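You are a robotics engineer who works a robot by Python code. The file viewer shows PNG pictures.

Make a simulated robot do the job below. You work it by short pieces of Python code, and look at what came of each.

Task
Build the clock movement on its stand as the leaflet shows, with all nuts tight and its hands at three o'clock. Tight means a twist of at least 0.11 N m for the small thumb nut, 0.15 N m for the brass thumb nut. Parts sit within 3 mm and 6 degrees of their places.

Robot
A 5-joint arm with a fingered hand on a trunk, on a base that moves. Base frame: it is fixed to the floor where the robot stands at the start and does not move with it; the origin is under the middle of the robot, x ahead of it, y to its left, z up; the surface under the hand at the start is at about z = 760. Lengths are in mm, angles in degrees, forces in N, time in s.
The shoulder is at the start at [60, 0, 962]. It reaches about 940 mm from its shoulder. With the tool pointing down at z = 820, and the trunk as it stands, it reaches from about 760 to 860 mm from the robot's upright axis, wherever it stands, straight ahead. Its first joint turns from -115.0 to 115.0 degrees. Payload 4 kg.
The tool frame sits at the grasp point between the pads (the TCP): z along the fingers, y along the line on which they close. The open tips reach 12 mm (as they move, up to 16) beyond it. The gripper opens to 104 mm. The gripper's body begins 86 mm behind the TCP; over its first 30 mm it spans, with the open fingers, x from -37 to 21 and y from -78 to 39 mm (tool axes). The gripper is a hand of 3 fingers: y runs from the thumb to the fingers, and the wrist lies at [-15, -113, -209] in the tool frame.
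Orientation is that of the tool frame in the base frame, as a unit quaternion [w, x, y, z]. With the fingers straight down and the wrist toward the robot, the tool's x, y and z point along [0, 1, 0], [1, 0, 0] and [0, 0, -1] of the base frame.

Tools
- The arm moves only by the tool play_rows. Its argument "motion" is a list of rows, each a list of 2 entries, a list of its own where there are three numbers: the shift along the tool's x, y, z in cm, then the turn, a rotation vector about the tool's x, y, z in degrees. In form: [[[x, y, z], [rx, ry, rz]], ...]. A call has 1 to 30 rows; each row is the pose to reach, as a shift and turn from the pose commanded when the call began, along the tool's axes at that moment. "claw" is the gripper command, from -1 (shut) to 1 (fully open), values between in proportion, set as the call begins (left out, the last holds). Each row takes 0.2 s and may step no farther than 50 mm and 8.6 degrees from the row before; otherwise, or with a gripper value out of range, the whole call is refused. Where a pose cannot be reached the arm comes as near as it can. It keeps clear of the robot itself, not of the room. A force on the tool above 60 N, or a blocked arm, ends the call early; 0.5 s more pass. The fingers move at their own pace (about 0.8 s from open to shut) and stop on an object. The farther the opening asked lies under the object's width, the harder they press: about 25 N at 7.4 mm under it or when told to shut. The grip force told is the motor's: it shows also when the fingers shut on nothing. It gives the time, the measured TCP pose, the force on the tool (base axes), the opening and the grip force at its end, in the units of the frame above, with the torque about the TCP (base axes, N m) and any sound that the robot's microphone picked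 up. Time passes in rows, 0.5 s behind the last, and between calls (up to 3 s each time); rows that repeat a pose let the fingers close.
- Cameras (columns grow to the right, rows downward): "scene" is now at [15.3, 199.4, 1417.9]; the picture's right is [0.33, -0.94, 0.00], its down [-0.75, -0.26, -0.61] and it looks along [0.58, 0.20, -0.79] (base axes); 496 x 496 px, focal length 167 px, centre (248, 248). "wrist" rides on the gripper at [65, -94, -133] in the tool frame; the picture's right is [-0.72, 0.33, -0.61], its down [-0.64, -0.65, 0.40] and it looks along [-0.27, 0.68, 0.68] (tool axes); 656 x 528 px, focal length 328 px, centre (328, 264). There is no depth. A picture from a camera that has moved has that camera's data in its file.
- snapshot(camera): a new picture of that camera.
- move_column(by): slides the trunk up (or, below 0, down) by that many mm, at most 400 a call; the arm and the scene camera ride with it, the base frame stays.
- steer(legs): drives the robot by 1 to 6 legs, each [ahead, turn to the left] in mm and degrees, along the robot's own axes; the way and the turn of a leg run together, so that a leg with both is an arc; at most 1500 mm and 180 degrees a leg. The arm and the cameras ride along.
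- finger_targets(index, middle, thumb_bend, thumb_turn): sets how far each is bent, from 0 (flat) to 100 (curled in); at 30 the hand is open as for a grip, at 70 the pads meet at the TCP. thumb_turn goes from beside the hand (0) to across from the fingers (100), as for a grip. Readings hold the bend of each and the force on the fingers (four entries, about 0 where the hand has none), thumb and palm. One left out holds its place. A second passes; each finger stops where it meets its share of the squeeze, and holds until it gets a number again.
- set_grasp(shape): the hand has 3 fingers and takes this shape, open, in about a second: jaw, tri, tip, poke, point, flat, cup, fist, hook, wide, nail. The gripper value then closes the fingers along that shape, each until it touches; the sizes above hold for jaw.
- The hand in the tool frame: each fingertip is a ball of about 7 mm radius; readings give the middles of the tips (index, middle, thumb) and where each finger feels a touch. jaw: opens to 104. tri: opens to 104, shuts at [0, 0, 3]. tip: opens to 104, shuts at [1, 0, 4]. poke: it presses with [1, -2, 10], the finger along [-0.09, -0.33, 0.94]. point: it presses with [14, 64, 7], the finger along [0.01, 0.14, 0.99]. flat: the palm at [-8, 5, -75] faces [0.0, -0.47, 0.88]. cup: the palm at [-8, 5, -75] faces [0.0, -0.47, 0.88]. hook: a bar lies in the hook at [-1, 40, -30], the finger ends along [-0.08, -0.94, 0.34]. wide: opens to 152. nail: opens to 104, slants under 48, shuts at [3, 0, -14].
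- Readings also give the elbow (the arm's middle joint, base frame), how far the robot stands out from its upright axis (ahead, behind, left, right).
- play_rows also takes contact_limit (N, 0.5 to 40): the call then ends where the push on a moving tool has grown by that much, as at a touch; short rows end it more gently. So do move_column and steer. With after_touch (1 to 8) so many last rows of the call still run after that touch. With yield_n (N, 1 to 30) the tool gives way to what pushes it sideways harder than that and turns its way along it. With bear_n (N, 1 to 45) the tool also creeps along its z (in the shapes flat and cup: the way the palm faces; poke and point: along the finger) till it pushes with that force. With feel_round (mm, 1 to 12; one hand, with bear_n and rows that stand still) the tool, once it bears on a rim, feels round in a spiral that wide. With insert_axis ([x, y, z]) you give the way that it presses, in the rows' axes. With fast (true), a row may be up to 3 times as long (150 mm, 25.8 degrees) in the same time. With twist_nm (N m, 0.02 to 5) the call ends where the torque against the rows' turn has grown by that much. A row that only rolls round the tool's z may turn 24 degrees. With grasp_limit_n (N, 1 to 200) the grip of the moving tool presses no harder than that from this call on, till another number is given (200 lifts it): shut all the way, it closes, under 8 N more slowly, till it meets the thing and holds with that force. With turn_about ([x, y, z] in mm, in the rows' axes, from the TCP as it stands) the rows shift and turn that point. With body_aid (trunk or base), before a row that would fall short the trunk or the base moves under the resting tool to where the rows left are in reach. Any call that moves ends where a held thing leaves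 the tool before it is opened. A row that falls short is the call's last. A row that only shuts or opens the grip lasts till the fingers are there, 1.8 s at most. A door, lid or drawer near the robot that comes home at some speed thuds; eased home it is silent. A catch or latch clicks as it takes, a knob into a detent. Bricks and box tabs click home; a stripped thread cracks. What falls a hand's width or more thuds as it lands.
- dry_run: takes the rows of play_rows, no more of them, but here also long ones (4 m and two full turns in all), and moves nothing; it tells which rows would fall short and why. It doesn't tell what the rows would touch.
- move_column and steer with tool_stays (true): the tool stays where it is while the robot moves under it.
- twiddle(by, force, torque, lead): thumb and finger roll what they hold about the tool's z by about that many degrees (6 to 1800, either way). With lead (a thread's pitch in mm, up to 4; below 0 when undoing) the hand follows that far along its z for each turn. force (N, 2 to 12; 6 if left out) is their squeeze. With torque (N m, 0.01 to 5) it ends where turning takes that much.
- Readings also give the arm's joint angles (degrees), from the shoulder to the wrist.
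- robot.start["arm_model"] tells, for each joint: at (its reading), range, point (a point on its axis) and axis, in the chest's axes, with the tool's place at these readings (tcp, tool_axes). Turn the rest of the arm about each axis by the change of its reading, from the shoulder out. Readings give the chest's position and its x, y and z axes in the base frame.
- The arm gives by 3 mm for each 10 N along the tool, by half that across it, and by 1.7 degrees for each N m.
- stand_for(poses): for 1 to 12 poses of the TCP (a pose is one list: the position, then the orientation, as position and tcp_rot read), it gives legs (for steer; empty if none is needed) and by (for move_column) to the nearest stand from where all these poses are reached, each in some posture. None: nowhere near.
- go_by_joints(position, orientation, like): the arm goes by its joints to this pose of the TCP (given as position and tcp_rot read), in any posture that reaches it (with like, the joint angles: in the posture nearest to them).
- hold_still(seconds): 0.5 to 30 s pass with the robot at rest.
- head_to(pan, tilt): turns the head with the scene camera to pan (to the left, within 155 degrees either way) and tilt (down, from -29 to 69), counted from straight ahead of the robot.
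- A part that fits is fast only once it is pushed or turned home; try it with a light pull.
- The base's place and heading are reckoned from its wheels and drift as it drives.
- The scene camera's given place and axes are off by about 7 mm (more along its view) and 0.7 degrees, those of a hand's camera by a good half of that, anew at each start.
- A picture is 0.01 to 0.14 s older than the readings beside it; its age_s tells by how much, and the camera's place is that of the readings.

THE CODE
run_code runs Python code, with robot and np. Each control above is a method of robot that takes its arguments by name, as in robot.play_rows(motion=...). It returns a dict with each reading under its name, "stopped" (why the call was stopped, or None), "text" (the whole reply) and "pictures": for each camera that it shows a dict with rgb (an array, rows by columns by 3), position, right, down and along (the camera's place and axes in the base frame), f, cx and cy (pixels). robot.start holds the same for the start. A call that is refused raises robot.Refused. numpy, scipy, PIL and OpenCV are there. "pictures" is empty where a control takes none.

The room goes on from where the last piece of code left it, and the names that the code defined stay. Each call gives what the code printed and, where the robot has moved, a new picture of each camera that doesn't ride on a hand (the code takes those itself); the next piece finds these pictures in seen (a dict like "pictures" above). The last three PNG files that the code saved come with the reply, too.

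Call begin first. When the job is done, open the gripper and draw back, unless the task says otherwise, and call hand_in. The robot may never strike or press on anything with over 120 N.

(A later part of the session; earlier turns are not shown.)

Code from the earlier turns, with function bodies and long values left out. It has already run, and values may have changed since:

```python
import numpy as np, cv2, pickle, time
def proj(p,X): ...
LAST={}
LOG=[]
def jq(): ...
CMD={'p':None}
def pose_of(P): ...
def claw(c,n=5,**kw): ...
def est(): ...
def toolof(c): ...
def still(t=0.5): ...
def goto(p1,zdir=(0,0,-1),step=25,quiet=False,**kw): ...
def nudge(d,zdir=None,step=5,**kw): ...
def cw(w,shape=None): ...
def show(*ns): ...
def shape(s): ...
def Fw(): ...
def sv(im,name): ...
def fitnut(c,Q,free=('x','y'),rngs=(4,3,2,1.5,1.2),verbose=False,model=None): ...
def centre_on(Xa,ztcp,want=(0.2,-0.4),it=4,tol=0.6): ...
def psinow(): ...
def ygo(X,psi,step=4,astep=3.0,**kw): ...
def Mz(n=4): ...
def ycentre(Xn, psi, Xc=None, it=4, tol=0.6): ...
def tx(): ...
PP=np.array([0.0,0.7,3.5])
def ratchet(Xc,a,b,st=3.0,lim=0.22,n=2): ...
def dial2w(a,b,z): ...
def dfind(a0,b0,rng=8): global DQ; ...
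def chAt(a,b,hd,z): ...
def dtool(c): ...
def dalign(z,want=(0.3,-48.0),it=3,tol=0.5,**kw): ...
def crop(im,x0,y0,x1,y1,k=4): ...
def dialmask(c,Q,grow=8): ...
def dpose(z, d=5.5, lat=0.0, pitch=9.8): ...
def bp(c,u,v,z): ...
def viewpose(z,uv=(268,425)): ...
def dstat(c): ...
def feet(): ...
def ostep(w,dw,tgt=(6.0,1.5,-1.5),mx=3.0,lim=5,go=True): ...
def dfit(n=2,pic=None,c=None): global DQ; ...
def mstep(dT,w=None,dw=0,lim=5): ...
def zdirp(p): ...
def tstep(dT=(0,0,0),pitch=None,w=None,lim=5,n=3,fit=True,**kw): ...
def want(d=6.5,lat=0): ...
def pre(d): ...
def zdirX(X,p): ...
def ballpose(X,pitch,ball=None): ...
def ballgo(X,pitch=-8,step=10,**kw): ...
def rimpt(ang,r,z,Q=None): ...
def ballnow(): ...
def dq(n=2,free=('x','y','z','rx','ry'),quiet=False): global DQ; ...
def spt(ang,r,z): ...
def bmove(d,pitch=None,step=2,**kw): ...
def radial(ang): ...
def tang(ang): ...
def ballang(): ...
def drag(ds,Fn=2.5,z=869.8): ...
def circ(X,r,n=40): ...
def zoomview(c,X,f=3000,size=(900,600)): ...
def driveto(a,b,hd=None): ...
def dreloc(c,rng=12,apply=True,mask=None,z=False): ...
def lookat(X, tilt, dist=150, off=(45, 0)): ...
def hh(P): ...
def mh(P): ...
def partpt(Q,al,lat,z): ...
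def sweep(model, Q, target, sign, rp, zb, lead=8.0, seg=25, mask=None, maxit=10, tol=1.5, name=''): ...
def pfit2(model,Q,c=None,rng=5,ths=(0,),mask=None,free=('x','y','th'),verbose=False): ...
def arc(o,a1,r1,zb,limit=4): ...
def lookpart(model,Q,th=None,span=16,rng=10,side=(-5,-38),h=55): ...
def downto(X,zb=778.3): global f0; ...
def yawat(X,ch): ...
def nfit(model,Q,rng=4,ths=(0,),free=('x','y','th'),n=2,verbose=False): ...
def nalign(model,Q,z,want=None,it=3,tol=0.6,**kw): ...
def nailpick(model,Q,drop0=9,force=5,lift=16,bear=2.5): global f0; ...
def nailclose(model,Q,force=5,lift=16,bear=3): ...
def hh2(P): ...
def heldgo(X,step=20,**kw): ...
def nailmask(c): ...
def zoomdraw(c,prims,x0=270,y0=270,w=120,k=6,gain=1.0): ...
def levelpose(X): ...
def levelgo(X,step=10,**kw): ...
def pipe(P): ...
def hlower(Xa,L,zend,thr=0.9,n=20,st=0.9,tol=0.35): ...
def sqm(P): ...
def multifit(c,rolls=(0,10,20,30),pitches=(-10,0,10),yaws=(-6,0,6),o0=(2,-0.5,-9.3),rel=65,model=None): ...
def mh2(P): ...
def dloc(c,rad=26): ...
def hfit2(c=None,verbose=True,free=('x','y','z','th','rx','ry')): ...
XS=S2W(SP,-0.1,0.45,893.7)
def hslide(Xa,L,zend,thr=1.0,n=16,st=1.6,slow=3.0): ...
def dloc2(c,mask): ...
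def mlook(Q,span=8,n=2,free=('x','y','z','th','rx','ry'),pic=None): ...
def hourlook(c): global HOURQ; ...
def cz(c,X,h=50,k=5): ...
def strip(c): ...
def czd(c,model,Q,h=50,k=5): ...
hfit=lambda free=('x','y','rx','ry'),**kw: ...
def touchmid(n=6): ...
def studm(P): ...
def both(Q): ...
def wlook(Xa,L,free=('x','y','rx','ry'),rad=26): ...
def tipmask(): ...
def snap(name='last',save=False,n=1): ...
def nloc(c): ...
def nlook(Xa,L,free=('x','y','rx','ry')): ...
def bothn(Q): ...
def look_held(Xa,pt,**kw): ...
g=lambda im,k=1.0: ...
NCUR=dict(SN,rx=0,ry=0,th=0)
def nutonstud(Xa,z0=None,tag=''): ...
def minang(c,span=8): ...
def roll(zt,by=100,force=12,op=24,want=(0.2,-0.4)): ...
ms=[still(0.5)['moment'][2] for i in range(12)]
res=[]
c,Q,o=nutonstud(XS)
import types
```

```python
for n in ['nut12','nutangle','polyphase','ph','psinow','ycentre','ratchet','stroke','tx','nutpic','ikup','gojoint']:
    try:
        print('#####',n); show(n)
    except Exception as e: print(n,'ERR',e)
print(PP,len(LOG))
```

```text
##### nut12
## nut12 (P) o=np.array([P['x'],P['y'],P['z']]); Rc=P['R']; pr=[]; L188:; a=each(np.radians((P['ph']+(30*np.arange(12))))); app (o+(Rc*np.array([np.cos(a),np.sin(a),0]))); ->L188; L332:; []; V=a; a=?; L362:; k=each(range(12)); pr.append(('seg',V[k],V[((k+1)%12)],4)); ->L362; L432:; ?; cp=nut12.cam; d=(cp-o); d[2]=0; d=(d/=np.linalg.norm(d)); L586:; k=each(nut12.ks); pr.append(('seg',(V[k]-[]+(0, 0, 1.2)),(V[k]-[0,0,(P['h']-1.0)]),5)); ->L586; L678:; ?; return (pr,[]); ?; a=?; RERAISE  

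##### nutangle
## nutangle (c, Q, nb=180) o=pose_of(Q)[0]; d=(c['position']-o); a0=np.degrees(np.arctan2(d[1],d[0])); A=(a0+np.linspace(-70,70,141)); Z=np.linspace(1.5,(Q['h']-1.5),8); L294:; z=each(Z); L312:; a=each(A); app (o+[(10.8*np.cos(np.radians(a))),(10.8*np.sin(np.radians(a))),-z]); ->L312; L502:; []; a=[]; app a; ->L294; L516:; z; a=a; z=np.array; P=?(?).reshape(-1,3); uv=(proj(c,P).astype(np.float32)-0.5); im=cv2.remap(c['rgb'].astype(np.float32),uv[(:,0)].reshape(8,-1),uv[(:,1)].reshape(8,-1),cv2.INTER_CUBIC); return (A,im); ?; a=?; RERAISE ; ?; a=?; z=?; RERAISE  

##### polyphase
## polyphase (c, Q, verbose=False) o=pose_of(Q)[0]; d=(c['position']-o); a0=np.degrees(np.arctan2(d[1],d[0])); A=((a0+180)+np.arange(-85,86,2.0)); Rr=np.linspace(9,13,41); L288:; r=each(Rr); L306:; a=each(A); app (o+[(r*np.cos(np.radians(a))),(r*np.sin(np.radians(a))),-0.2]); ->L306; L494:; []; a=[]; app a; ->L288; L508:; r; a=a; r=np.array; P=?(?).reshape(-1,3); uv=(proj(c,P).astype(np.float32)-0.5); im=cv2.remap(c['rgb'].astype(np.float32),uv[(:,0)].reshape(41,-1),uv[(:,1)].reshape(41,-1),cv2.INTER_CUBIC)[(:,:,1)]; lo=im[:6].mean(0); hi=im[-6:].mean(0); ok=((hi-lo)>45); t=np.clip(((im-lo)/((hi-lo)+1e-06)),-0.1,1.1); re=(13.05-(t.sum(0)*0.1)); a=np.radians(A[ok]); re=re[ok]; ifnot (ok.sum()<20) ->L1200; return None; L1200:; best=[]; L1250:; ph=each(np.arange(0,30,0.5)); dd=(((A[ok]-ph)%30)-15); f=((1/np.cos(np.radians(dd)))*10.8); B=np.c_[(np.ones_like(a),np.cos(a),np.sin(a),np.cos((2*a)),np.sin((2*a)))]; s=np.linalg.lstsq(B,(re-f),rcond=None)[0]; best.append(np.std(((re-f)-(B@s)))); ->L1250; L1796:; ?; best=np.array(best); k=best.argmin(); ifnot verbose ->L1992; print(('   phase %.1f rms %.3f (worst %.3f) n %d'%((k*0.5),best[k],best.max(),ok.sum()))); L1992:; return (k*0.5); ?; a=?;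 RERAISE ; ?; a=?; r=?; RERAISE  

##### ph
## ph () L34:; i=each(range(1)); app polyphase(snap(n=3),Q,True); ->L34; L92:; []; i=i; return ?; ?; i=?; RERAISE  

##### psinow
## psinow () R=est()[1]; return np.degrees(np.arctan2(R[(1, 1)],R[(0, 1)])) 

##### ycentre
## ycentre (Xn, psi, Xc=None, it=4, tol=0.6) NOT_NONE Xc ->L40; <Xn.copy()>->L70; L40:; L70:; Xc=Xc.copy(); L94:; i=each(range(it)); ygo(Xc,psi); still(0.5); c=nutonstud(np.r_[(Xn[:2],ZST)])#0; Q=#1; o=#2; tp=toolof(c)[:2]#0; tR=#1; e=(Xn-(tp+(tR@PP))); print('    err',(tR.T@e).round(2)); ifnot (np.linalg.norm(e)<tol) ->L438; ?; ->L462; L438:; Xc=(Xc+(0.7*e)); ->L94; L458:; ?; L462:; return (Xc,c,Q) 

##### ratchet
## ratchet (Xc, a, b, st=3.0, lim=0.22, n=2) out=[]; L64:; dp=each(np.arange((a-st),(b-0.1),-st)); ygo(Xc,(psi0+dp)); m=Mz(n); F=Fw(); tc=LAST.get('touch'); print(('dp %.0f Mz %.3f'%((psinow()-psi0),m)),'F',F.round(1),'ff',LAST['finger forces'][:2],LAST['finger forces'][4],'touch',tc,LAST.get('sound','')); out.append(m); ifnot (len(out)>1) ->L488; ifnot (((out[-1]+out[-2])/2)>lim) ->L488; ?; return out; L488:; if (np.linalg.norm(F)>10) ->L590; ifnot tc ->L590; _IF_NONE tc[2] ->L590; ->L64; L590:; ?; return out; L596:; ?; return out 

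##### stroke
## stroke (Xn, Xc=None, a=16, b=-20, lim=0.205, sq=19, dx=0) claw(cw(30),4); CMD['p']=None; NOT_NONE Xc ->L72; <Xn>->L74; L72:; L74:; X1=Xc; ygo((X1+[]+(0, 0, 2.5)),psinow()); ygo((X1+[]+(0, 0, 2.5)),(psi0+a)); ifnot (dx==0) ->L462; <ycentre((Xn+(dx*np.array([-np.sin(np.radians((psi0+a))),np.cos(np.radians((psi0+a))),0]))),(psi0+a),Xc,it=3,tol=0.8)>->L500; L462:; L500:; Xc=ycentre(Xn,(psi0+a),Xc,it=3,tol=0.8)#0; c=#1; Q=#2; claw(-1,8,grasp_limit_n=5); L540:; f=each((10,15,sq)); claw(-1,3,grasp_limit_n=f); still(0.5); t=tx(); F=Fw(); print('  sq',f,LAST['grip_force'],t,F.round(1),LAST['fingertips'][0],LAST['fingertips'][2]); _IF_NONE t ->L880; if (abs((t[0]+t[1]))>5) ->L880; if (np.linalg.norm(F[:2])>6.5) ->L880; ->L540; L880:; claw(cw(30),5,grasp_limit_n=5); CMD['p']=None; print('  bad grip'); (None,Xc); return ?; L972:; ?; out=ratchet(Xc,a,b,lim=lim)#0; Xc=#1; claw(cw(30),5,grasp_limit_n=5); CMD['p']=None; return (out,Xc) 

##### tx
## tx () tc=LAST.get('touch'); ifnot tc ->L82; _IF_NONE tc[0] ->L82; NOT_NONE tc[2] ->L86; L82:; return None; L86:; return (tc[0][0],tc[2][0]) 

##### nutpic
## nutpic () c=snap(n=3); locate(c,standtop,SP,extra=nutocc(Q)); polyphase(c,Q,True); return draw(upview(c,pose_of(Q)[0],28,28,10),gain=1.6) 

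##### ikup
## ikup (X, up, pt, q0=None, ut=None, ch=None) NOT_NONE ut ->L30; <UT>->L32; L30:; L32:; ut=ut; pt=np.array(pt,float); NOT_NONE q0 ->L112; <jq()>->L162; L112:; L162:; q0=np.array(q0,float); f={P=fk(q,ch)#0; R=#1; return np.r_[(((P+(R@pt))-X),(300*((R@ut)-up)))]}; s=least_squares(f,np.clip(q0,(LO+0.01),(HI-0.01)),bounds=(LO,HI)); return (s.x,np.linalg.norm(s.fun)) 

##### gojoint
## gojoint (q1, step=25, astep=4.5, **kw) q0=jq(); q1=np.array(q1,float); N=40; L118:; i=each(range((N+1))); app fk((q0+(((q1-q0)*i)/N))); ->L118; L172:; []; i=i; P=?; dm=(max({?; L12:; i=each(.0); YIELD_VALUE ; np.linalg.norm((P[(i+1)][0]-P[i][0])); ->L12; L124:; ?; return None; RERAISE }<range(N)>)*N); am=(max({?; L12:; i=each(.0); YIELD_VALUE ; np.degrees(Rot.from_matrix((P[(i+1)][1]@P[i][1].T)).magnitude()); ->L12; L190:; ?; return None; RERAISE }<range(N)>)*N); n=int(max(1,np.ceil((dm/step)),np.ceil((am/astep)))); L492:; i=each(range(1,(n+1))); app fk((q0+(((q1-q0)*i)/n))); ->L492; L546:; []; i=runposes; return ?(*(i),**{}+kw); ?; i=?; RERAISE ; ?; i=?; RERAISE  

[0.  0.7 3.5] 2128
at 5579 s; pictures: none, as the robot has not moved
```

```python
def parse(t):
    d={}
    for l in t.split('\n'):
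        if ':' in l:
            k,v_=l.split(':',1); d[k]=v_.strip()
    return d
rows=[]
for t in LOG:
    d=parse(t)
    if d.get('shape')=='tip' and 'moment' in d:
        m_=eval(d['moment'])
        if abs(m_[2])>0.055: rows.append((d['clock'],m_,d['grip_width'],d['grip_force'],d.get('finger forces'),d['ft_force'],eval(d['joint angles'])[-1]))
print(len(rows))
for r_ in rows[:70]: print(r_)
```

```text
22
('2584.4', [0.02, 0.0, 0.06], '11.7', '5.2', '[5.8, 0.0, 0.0, 0.0, 6.0, 0.0]', '[-0.2, -0.6, 4.1]', 2.6)
('2925.9', [0.02, -0.06, 0.09], '11.9', '20.2', '[21.3, 0.0, 0.0, 0.0, 17.5, 0.0]', '[0.3, 4.2, -1.9]', -7.1)
('2927.6', [0.03, -0.03, 0.11], '11.9', '20.0', '[21.9, 0.0, 0.0, 0.1, 18.6, 0.0]', '[-1.7, 5.9, -0.3]', -3.6)
('2929.2', [0.05, -0.03, 0.13], '11.3', '20.1', '[23.7, 0.0, 0.0, 0.0, 17.3, 0.0]', '[1.6, 7.3, -0.4]', -0.3)
('2930.9', [0.07, -0.06, 0.14], '11.4', '20.2', '[22.7, 0.1, 0.0, 0.0, 18.0, 0.0]', '[1.7, 4.9, -0.3]', 3.4)
('2932.5', [0.05, -0.06, 0.15], '11.4', '20.3', '[24.1, 0.0, 0.0, 0.0, 18.2, 0.1]', '[1.5, 7.3, -1.2]', 6.6)
('2934.3', [0.06, -0.06, 0.16], '10.5', '20.4', '[23.7, 0.0, 0.1, 0.0, 17.8, 0.0]', '[1.9, 7.6, -1.1]', 10.2)
('2936.0', [0.02, -0.01, 0.16], '10.4', '20.0', '[22.9, 0.1, 0.0, 0.0, 18.1, 0.0]', '[1.0, 7.0, -2.8]', 13.8)
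('2937.8', [0.01, -0.02, 0.07], '11.7', '20.1', '[20.8, 0.0, 0.1, 0.1, 19.1, 0.0]', '[-0.4, 6.1, -2.6]', 17.1)
('2939.6', [0.0, -0.08, 0.19], '11.1', '19.8', '[25.0, 0.0, 0.1, 0.0, 19.2, 0.1]', '[3.1, 5.9, -0.7]', 20.8)
('2959.2', [-0.01, -0.05, 0.06], '16.1', '22.1', '[19.6, 0.0, 0.0, 0.0, 21.8, 0.1]', '[3.7, -8.2, 1.1]', -14.2)
('2968.4', [0.02, 0.01, 0.1], '30.9', '0.1', '[0.1, 0.1, 0.1, 0.0, 5.1, 0.0]', '[-1.9, -4.5, 0.3]', -10.5)
('2981.6', [0.03, -0.06, 0.06], '14.3', '19.2', '[17.5, 0.0, 0.1, 0.1, 18.7, 0.0]', '[0.6, -3.7, 0.3]', -18.4)
('2983.1', [0.03, -0.1, 0.1], '15.2', '19.0', '[20.1, 0.0, 0.0, 0.0, 19.8, 0.1]', '[0.0, -5.1, 2.6]', -14.7)
('2985.3', [0.0, -0.05, 0.09], '14.4', '18.7', '[19.0, 0.0, 0.1, 0.0, 19.6, 0.1]', '[-0.9, -3.2, 2.8]', -11.8)
('2987.9', [0.02, -0.06, 0.06], '14.0', '18.9', '[17.2, 0.0, 0.0, 0.1, 15.6, 0.0]', '[-1.5, 3.4, 0.1]', -7.9)
('2992.4', [0.0, -0.01, -0.09], '14.8', '19.4', '[17.6, 0.0, 0.0, 0.1, 19.5, 0.1]', '[-2.4, 4.8, 2.5]', -0.9)
('3129.2', [0.0, 0.0, -0.06], '12.9', '2.7', '[4.0, 0.0, 0.0, 0.1, 3.0, 0.0]', '[0.8, 0.4, 0.2]', 0.1)
('3234.0', [-0.01, 0.01, 0.06], '27.1', '0.1', '[0.0, 0.1, 0.0, 0.0, 0.0, 0.0]', '[-0.8, 0.1, -0.5]', 0.0)
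('3552.9', [-0.02, 0.02, -0.07], '14.4', '3.1', '[2.9, 0.0, 0.0, 0.0, 2.6, 0.0]', '[1.3, 0.4, 0.6]', -0.2)
('3554.1', [0.0, 0.01, 0.06], '14.5', '3.0', '[3.1, 0.1, 0.0, 0.1, 3.1, 0.0]', '[0.9, -0.5, 0.4]', -0.2)
('5264.9', [-0.02, 0.0, -0.06], '23.0', '0.1', '[0.0, 0.1, 0.0, 0.0, 0.1, 0.1]', '[0.5, 0.3, 0.7]', 0.5)
at 5579 s; pictures: none, as the robot has not moved
```

```python
claw(cw(44),5); still(0.8)
def sphase(c,Q,R0=7.85,verbose=True,ret=False):
    o=pose_of(Q)[0]; d=c['position']-o; a0=np.degrees(np.arctan2(d[1],d[0]))
    A=a0+180+np.arange(-88,89,2.0); Rr=np.linspace(R0-1.8,R0+2.2,41)
    P=np.array([[o+[r*np.cos(np.radians(a)),r*np.sin(np.radians(a)),-0.1] for a in A] for r in Rr]).reshape(-1,3)
    uv=proj(c,P).astype(np.float32)-0.5
    im=cv2.remap(c['rgb'].astype(np.float32),uv[:,0].reshape(41,-1),uv[:,1].reshape(41,-1),cv2.INTER_CUBIC)[:,:,1]
    lo=im[:6].mean(0); hi=im[-6:].mean(0); ok=(abs(hi-lo)>45)&(im[-8:].std(0)<10)
    t=np.clip((im-lo)/(hi-lo+1e-6),-0.1,1.1); re_=Rr[-1]+0.05-t.sum(0)*0.1
    a=np.radians(A[ok]); re_=re_[ok]
    best=[]
    for p in np.arange(0,30,0.5):
        dd=(A[ok]-p)%30-15; f=R0/np.cos(np.radians(dd))
        B=np.c_[np.ones_like(a),np.cos(a),np.sin(a),np.cos(2*a),np.sin(2*a)]
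        s=np.linalg.lstsq(B,re_-f,rcond=None)[0]; best.append(np.std(re_-f-B@s))
    best=np.array(best); k=best.argmin()
    if verbose: print('   phase %.1f rms %.3f (worst %.3f) n %d'%(k*0.5,best[k],best.max(),ok.sum()))
    return k*0.5
def facets(c,Q,R0=7.85):
    o=pose_of(Q)[0]; d=c['position']-o; a0=np.degrees(np.arctan2(d[1],d[0]))
    A=np.round(a0)+np.linspace(-75,75,301); Z=np.linspace(0.5,8,40)
    P=np.array([[o+[R0*np.cos(np.radians(a)),R0*np.sin(np.radians(a)),-z] for a in A] for z in Z]).reshape(-1,3)
    uv=proj(c,P).astype(np.float32)-0.5
    return A,cv2.remap(c['rgb'].astype(np.float32),uv[:,0].reshape(40,-1),uv[:,1].reshape(40,-1),cv2.INTER_CUBIC)
def nsnap(n=6):
    c=snap(n=n); Q=dict(NCUR,x=XS[0],y=XS[1],z=894.55)
    m=c['mask'].copy(); m0=c['mask']; p=proj(c,pose_of(Q)[0]); cv2.circle(m,(int(p[0]),int(p[1])),34,0,-1)
    dloc2(c,m); c['mask']=m0
    Q=fitnut(c,Q,free=('x','y'),rngs=(2,1.5,1.2))
    return c,Q
for i in range(2):
    c,Q=nsnap(); sphase(c,Q)
A,fi=facets(c,Q)
fi=np.clip((fi-fi.mean())*3+128,0,255).astype(np.uint8)
sv(np.vstack([cv2.resize(fi,(900,160)),cv2.resize(cz(c,pose_of(Q)[0],30,10),(900,900))]),'a'); print(A[0],A[-1])
```

```text
phase 4.0 rms 0.172 (worst 0.204) n 84
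   phase 3.5 rms 0.171 (worst 0.204) n 84
86.0 236.0
at 5581 s; pictures: scene, a.png
```

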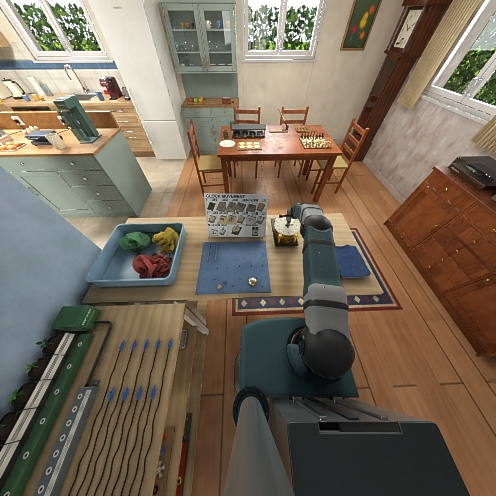

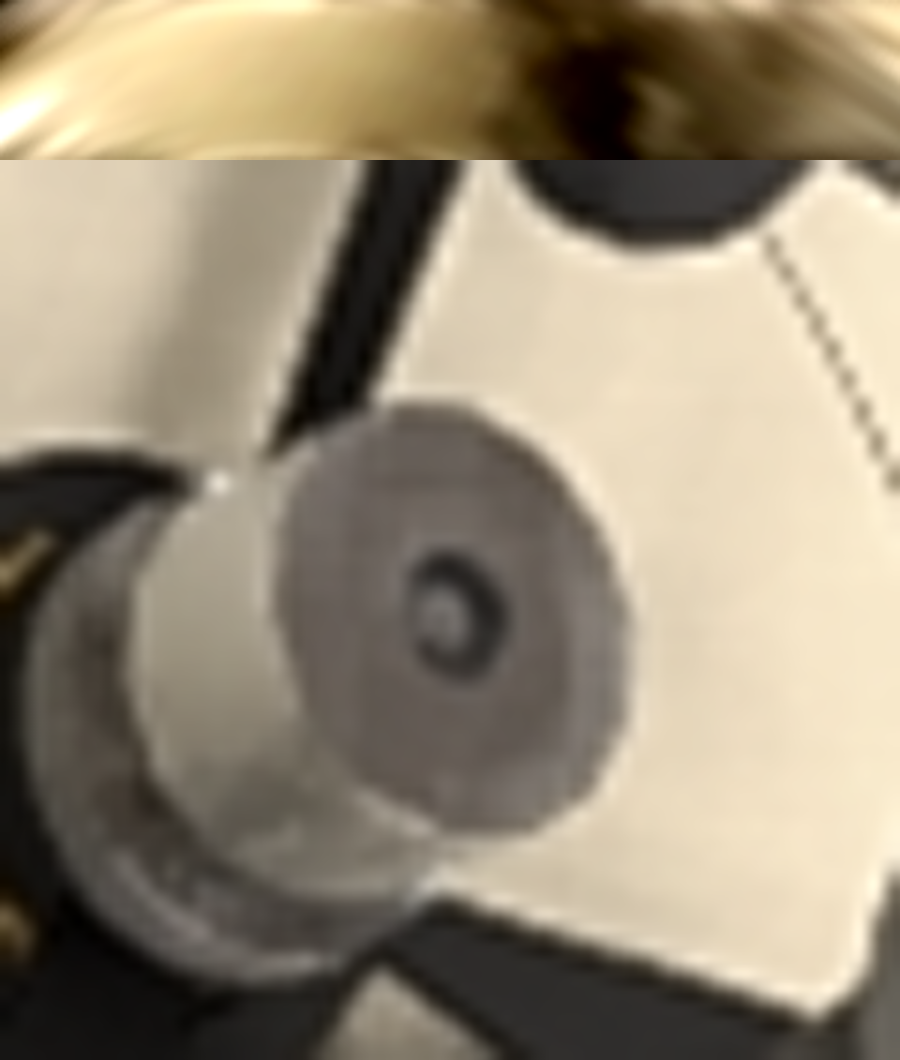

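```python
def sphase(c,Q,R0=7.85,verbose=True,ret=False):
    o=pose_of(Q)[0]; d=c['position']-o; a0=np.degrees(np.arctan2(d[1],d[0]))
    A=a0+180+np.arange(-95,96,2.0); Rr=np.linspace(R0-1.8,R0+2.2,41)
    P=np.array([[o+[r*np.cos(np.radians(a)),r*np.sin(np.radians(a)),-0.1] for a in A] for r in Rr]).reshape(-1,3)
    uv=proj(c,P).astype(np.float32)-0.5
    im=cv2.remap(c['rgb'].astype(np.float32),uv[:,0].reshape(41,-1),uv[:,1].reshape(41,-1),cv2.INTER_CUBIC)[:,:,1]
    lo=im[:6].mean(0); hi=im[-6:].mean(0); ok=(hi-lo>70)&(im[-8:].std(0)<6)
    ok=np.convolve(ok,np.ones(5),'same')>4.5
    t=np.clip((im-lo)/(hi-lo+1e-6),-0.1,1.1); re0=Rr[-1]+0.05-t.sum(0)*0.1
    a=np.radians(A[ok]); re_=re0[ok]
    B=np.c_[np.ones_like(a),np.cos(a),np.sin(a),np.cos(2*a),np.sin(2*a),np.cos(3*a),np.sin(3*a),np.cos(12*a),np.sin(12*a)]
    s=np.linalg.lstsq(B,re_,rcond=None)[0]
    p=np.degrees(np.arctan2(s[-1],s[-2]))/12%30
    if verbose: print('   phase %.1f amp %.3f rms %.3f n %d'%(p,np.hypot(s[-1],s[-2]),np.std(re_-B@s),ok.sum()))
    if ret: return A[ok],re_-B[:,:7]@s[:7]
    return p
for i in range(2):
    c,Q=nsnap(); sphase(c,Q)
nudge([0,0,3],step=2); still(0.8)
c,Q=nsnap(); sphase(c,Q)
nudge([2,2,3],step=2); still(0.8)
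c,Q=nsnap(); sphase(c,Q)
nudge([-2,-2,-3],step=2); still(0.8)
c,Q=nsnap(); sphase(c,Q); Qm=minang(c)
A,r_=sphase(c,Q,ret=True); print(np.round(r_,2))
```

```text
phase 11.7 amp 0.029 rms 0.087 n 80
   phase 12.5 amp 0.025 rms 0.087 n 80
   phase 16.8 amp 0.029 rms 0.065 n 80
   phase 15.4 amp 0.025 rms 0.070 n 71
   phase 21.7 amp 0.039 rms 0.082 n 80
minute -3.9 med 0.15 65
   phase 21.7 amp 0.039 rms 0.082 n 80
[-0.01 -0.06 -0.1  -0.04  0.06  0.13  0.11  0.06  0.06  0.07  0.08  0.04 -0.07 -0.18 -0.21 -0.12 -0.02  0.02 -0.02 -0.09 -0.06  0.08  0.18  0.17  0.1   0.04
  0.   -0.03 -0.06 -0.07 -0.09 -0.09 -0.06 -0.01  0.04  0.09  0.12  0.11  0.08  0.03 -0.05 -0.11 -0.15 -0.09 -0.03  0.02  0.02  0.08  0.05 -0.01 -0.04 -0.06
 -0.01  0.03 -0.01 -0.02 -0.06 -0.09  0.02  0.12  0.09  0.06  0.05  0.07  0.11  0.09 -0.03 -0.16 -0.18 -0.18 -0.1   0.01  0.09  0.13  0.07  0.02 -0.04 -0.07
 -0.02  0.04]
at 5586 s; pictures: scene
```

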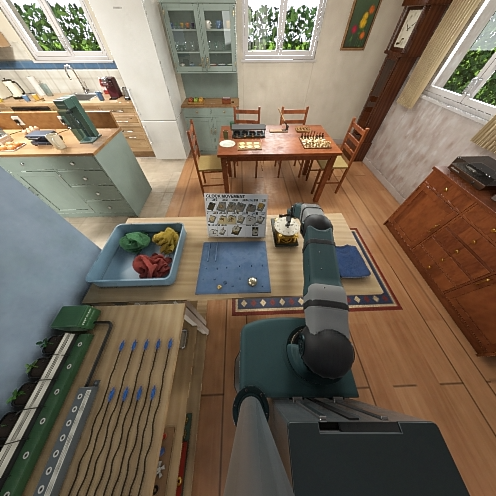

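```python
claw(cw(26),4)
c,Q,o=centre_on(XS,894.55+1.6,it=3,tol=0.7)
psi0=psinow(); print(psi0)
Xn=np.r_[XS[:2],894.55-2.0]
def grip_up(seq):
    claw(-1,8,grasp_limit_n=5)
    for f in seq:
        claw(-1,3,grasp_limit_n=f); still(0.5); t=tx(); F=Fw()
        print('  sq',f,LAST['grip_force'],t,F.round(1),LAST['fingertips'][0],LAST['fingertips'][2])
        if t is None or abs(t[0]+t[1])>5 or np.linalg.norm(F[:2])>6.5:
            claw(cw(28),5,grasp_limit_n=5); CMD['p']=None; print('  bad grip'); return False
    return True
m0=Mz(8); print('zero',m0)
ygo(Xn+[0,0,2],psi0+8)
Xc,c,Q=ycentre(Xn,psi0+8,None,it=4,tol=0.6)
if grip_up((9,13)):
    out=ratchet(Xc,8,-14,st=3,lim=0.14,n=4)
claw(cw(28),5,grasp_limit_n=5); CMD['p']=None
c,Q,o=nutonstud(XS); Qm=minang(c)
```

```text
nut top 894.51 resid [0.06 0.07] in tool [0.02 0.02 4.24] med 0.22 F [ 0.1 -0.3 -0.1]
 nut top 894.56 resid [0.03 0.05] in tool [ 1.   -0.16  3.07] med 0.16 F [ 0.3 -0.2  0. ]
 nut top 894.56 resid [0.07 0.1 ] in tool [-0.12 -0.11  1.96] med 0.18 F [0. 0. 0.]
15.117358703571856
zero 0.005000000000000001
 nut top 894.57 resid [0.02 0.09] in tool [-0.03 -0.54  1.46] med 0.20 F [-0.1 -0.1 -0.1]
    err [ 0.18 -1.24 -0.02]
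 nut top 894.53 resid [0.04 0.05] in tool [-0.05  0.42  1.5 ] med 0.27 F [-0.2  0.   0.3]
    err [ 0.15 -0.28 -0.03]
  sq 9 8.8 (-0.4, -0.3) [-0.8 -0.   0.5] [1.3, 12.7, 4.1] [-0.3, -12.2, 3.5]
  sq 13 6.7 (0.1, 0.4) [-0.2 -0.2  0.3] [0.3, 13.2, 3.6] [-0.3, -12.2, 3.5]
dp 5 Mz 0.013 F [-0.9 -1.6  0.5] ff [12.3, 0.1] 12.9 touch [[0.5, 8.7, 4.3], None, [-0.5, -5.9, 3.3]] 
dp 2 Mz 0.015 F [-0.4 -0.6  0.1] ff [5.1, 0.1] 6.3 touch [[2.3, 8.3, 3.6], None, [1.1, -5.9, 3.0]] 
dp -1 Mz 0.020 F [-0.6 -1.5  0.7] ff [5.1, 0.0] 6.3 touch [[1.9, 9.4, 4.3], None, [0.9, -6.6, 3.3]] 
dp -4 Mz 0.013 F [-1.5 -0.7  0.7] ff [5.2, 0.0] 6.7 touch [[1.4, 7.6, 4.3], None, [1.4, -6.9, 3.5]] 
dp -7 Mz 0.030 F [-0.7 -2.3 -0.2] ff [11.5, 0.0] 12.8 touch [[1.2, 8.8, 4.4], None, [1.2, -5.7, 3.2]] 
dp -10 Mz 0.040 F [-1.9 -4.3  1.4] ff [12.4, 0.1] 14.1 touch [[1.3, 8.5, 4.5], None, [1.3, -6.0, 3.9]] 
dp -13 Mz 0.073 F [-4.1 -2.8  2.3] ff [10.2, 0.0] 14.9 touch [[1.4, 7.3, 3.5], None, [0.5, -7.1, 3.2]] 
 nut top 894.50 resid [0.15 0.02] in tool [1.72 0.93 0.48] med 0.27 F [-0.4 -0.8  0.3]
minute -4.0 med 0.16 59
at 5626 s; pictures: scene
```

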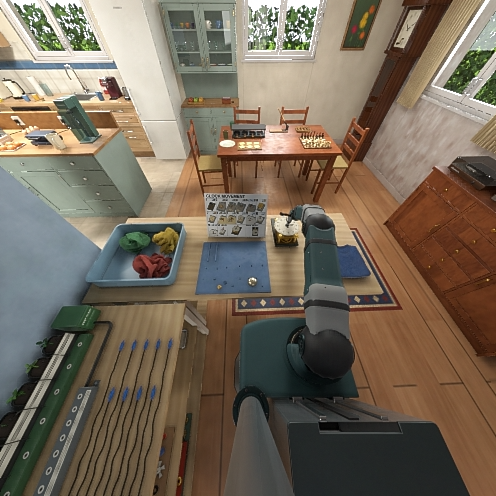

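```python
ygo(Xn+[0,0,4],psi0)
r=goto(np.r_[est()[0][:2],935],step=8,quiet=True); print(r['stopped'],jq())
for s in ('tri','jaw'):
    shape(s)
    for w in (26,16,8):
        claw(cw(w),5); still(0.5); print(s,w,LAST['grip_width'],LAST['fingertips'],LAST['bend'])
    c=snap(n=1); sv(cz(c,toolof(c)[0],70,5),s)
show('trigrip')
```

```text
None [ 7.6 71.9 53.4 17.6  0.3]
tri 26 25.4 [[9.4, 19.7, 3.9], [-8.9, 21.0, 3.9], [-0.8, -21.3, 2.9]] [60.0, 60.0, 61.0, 100.0]
tri 16 17.7 [[8.9, 15.3, 3.8], [-8.7, 15.1, 4.2], [0.2, -16.3, 2.9]] [64.0, 65.0, 63.0, 100.0]
tri 8 7.6 [[9.0, 11.0, 3.0], [-8.9, 11.0, 4.2], [0.1, -12.8, 3.4]] [66.0, 67.0, 67.0, 100.0]
jaw 26 27.4 [[6.3, 20.2, 3.8], [-10.5, 20.0, 4.5], [0.3, -20.9, 3.7]] [60.0, 60.0, 60.0, 100.0]
jaw 16 14.7 [[5.4, 14.6, 3.1], [-11.4, 15.2, 4.3], [0.6, -16.1, 2.1]] [64.0, 64.0, 65.0, 100.0]
jaw 8 8.1 [[5.4, 11.8, 4.1], [-10.5, 10.5, 4.2], [0.1, -12.9, 3.2]] [68.0, 67.0, 67.0, 100.0]
## trigrip (Xn, a, sq=20, Xc=None) claw(cw(31),3,grasp_limit_n=5); CMD['p']=None; NOT_NONE Xc ->L70; <Xn>->L72; L70:; L72:; X1=Xc; z=max(4,((est()[0]+(est()[1]@PP))[2]-X1[2])); ygo((X1+[0,0,z]),psinow()); ygo((X1+[0,0,z]),(psi0+a)); ygo((X1+[]+(0, 0, 4)),(psi0+a)); Xc=ycentre(Xn,(psi0+a),Xc,it=3,tol=0.8)#0; c=#1; Q=#2; claw(-1,8,grasp_limit_n=5); L408:; f=each((10,15,sq)); claw(-1,3,grasp_limit_n=f); still(0.5); print('  sq',f,LAST['grip_force'],Fw().round(1),LAST['finger forces'],LAST.get('touch'),LAST['moment']); if (np.linalg.norm(Fw())>8) ->L708; ->L408; L708:; ?; return Xc; L714:; ?; return Xc
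at 5645 s; pictures: scene, tri.png, jaw.png
```

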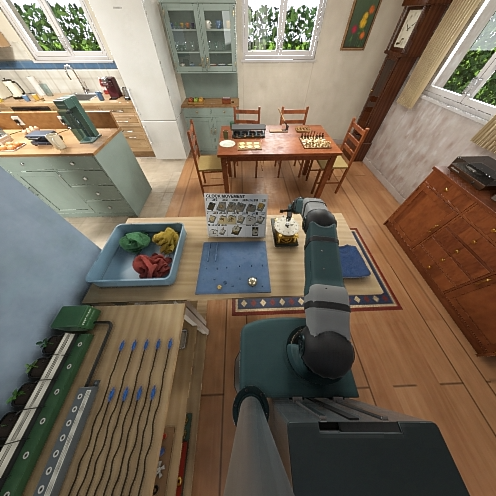

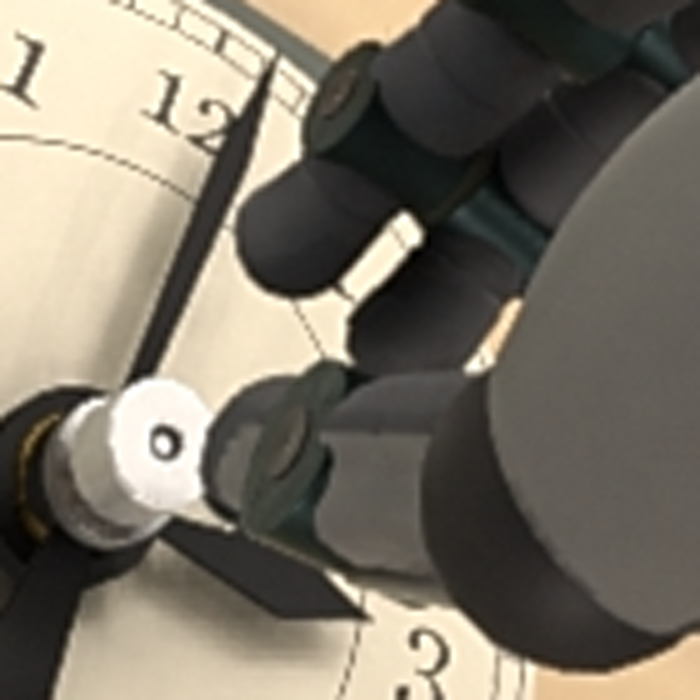

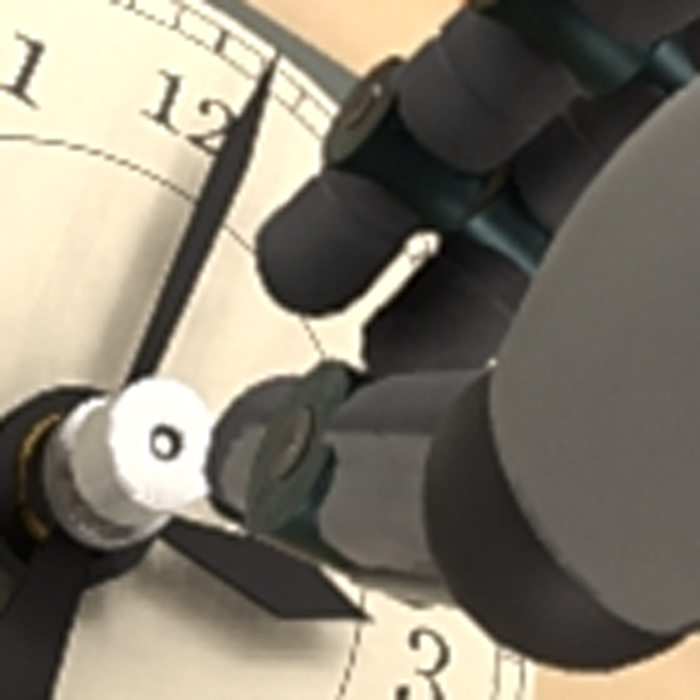

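```python
for t in LOG:
    d=parse(t)
    ck=float(d.get('clock',0))
    if 2880<ck<3330 and float(d.get('grip_force',0))>4.5:
        print(ck,d['shape'],eval(d['moment'])[2],d['grip_width'],d['grip_force'],[eval(d['finger forces'])[i] for i in (0,1,4)],d['ft_force'],eval(d['joint angles'])[-1],round(eval(d['position'])[2],1),d.get('touch'))
```

```text
2917.0 tip -0.01 13.3 19.6 [22.5, 0.0, 18.6] [0.0, 2.2, 2.5] -20.5 858.5 [[0.7, 11.2, 5.0], -, [-0.7, -11.1, 2.4]]
2920.6 tip -0.02 12.7 19.8 [21.3, 0.0, 17.7] [1.4, 0.7, 0.3] -17.2 859.0 [[-0.1, 10.3, 4.6], -, [-1.7, -10.9, 3.0]]
2922.4 tip -0.02 12.2 20.2 [20.6, 0.1, 17.8] [0.1, 0.9, 0.1] -13.6 859.4 [[-0.5, 8.9, 5.1], -, [-3.4, -11.2, 3.1]]
2924.2 tip 0.02 11.9 19.9 [21.8, 0.0, 17.2] [1.0, 4.4, -3.2] -10.3 859.5 [[-0.1, 8.6, 4.2], -, [-3.4, -11.6, 2.7]]
2925.9 tip 0.09 11.9 20.2 [21.3, 0.0, 17.5] [0.3, 4.2, -1.9] -7.1 859.8 [[-0.8, 9.3, 3.8], -, [-0.3, -10.9, 3.6]]
2927.6 tip 0.11 11.9 20.0 [21.9, 0.0, 18.6] [-1.7, 5.9, -0.3] -3.6 859.5 [[-1.3, 9.1, 3.9], -, [-2.3, -11.0, 1.8]]
2929.2 tip 0.13 11.3 20.1 [23.7, 0.0, 17.3] [1.6, 7.3, -0.4] -0.3 859.7 [[-1.7, 8.9, 3.8], -, [-2.4, -11.0, 2.8]]
2930.9 tip 0.14 11.4 20.2 [22.7, 0.1, 18.0] [1.7, 4.9, -0.3] 3.4 859.8 [[-0.7, 9.2, 3.8], -, [-1.3, -8.9, 2.0]]
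2932.5 tip 0.15 11.4 20.3 [24.1, 0.0, 18.2] [1.5, 7.3, -1.2] 6.6 860.0 [[-0.6, 8.7, 4.2], -, [0.8, -11.1, 2.5]]
2934.3 tip 0.16 10.5 20.4 [23.7, 0.0, 17.8] [1.9, 7.6, -1.1] 10.2 859.2 [[-1.4, 8.1, 4.3], -, [1.0, -10.8, 2.4]]
2936.0 tip 0.16 10.4 20.0 [22.9, 0.1, 18.1] [1.0, 7.0, -2.8] 13.8 859.4 [[-1.1, 8.0, 4.0], -, [1.5, -10.6, 2.8]]
2937.8 tip 0.07 11.7 20.1 [20.8, 0.0, 19.1] [-0.4, 6.1, -2.6] 17.1 858.0 [[2.1, 9.2, 3.3], -, [0.7, -10.2, 2.8]]
2939.6 tip 0.19 11.1 19.8 [25.0, 0.0, 19.2] [3.1, 5.9, -0.7] 20.8 860.1 [[-0.7, 9.1, 3.9], -, [-0.5, -10.9, 2.8]]
2955.9 tip -0.05 16.5 21.9 [19.6, 0.1, 18.9] [1.2, -3.7, 0.5] -20.7 860.1 [[4.8, 9.7, 3.9], -, [1.7, -10.5, 1.7]]
2957.1 tip -0.04 16.2 22.6 [20.9, 0.1, 20.6] [3.1, -7.0, 2.4] -17.5 859.8 [[5.2, 10.4, 3.7], -, [2.0, -10.5, 2.2]]
2959.2 tip 0.06 16.1 22.1 [19.6, 0.0, 21.8] [3.7, -8.2, 1.1] -14.2 859.4 [[4.8, 9.9, 4.1], -, [2.7, -11.4, 2.1]]
2961.6 tip -0.04 13.0 22.1 [12.0, 0.0, 0.1] [11.1, 3.2, -4.5] -10.6 859.3 [[5.5, 4.6, 1.8], -, -]
2978.5 tip 0.01 15.6 4.7 [4.5, 0.1, 5.6] [-0.8, -0.7, -0.2] -18.3 858.4 [[0.7, 11.2, 3.8], -, [1.9, -10.6, 2.8]]
2979.2 tip 0.03 15.3 10.3 [9.4, 0.0, 10.0] [-0.5, -1.9, 0.7] -18.3 858.3 [[1.5, 10.3, 4.6], -, [2.2, -11.0, 3.2]]
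2980.4 tip 0.01 14.3 15.0 [14.7, 0.0, 14.1] [1.5, -4.0, 1.3] -18.3 858.4 [[1.8, 10.9, 4.2], -, [2.0, -10.1, 2.9]]
2981.6 tip 0.06 14.3 19.2 [17.5, 0.0, 18.7] [0.6, -3.7, 0.3] -18.4 858.2 [[1.6, 10.7, 3.9], -, [0.6, -10.8, 3.0]]
2983.1 tip 0.1 15.2 19.0 [20.1, 0.0, 19.8] [0.0, -5.1, 2.6] -14.7 859.1 [[0.3, 11.0, 5.2], -, [0.9, -11.1, 1.7]]
2985.3 tip 0.09 14.4 18.7 [19.0, 0.0, 19.6] [-0.9, -3.2, 2.8] -11.8 858.8 [[1.0, 12.5, 5.7], -, [-0.9, -10.2, 2.7]]
2987.9 tip 0.06 14.0 18.9 [17.2, 0.0, 15.6] [-1.5, 3.4, 0.1] -7.9 859.1 [[-0.1, 11.3, 3.8], -, [3.0, -8.6, 2.3]]
2990.2 tip -0.03 13.8 18.6 [17.3, 0.0, 18.2] [-2.2, 5.0, 1.3] -4.2 858.7 [[-0.4, 10.6, 3.8], -, [1.7, -9.1, 2.5]]
2992.4 tip -0.09 14.8 19.4 [17.6, 0.0, 19.5] [-2.4, 4.8, 2.5] -0.9 859.0 [[5.6, 10.2, 3.8], -, [2.7, -8.8, 2.2]]
2994.6 tip -0.05 15.5 19.4 [16.6, 0.0, 18.0] [-1.8, 3.0, 1.4] 2.5 857.8 [[4.5, 8.9, 3.6], -, [1.9, -9.5, 3.4]]
3076.5 tip 0.0 33.0 5.2 [0.0, 0.0, 0.2] [-0.2, -0.3, 0.0] 0.0 780.6 None
3280.7 tip 0.02 11.6 4.7 [9.2, 0.0, 6.3] [1.5, 1.1, 2.5] -0.4 780.8 [[1.1, 11.3, 6.8], -, [0.0, -10.8, 3.2]]
3282.7 tip -0.01 11.6 4.9 [6.4, 0.0, 6.5] [0.0, 0.0, 0.3] -0.2 788.5 [[0.4, 10.2, 4.8], -, [-0.7, -11.2, 2.2]]
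3283.5 tip -0.02 12.5 5.3 [6.7, 0.0, 6.8] [0.6, -0.2, -0.2] -0.2 799.9 [[0.1, 10.4, 4.6], -, [1.8, -10.2, 3.1]]
3287.3 tip -0.01 9.6 4.8 [6.4, 0.0, 6.4] [0.0, 0.4, -0.5] 0.2 859.7 [[1.3, 11.1, 4.4], -, [1.9, -10.0, 4.2]]
3289.2 tip 0.01 9.8 5.2 [6.6, 0.0, 6.7] [0.2, 0.0, -0.4] 0.0 1044.5 [[-0.2, 10.0, 5.0], -, [1.1, -11.1, 3.8]]
at 5645 s; pictures: none, as the robot has not moved
```

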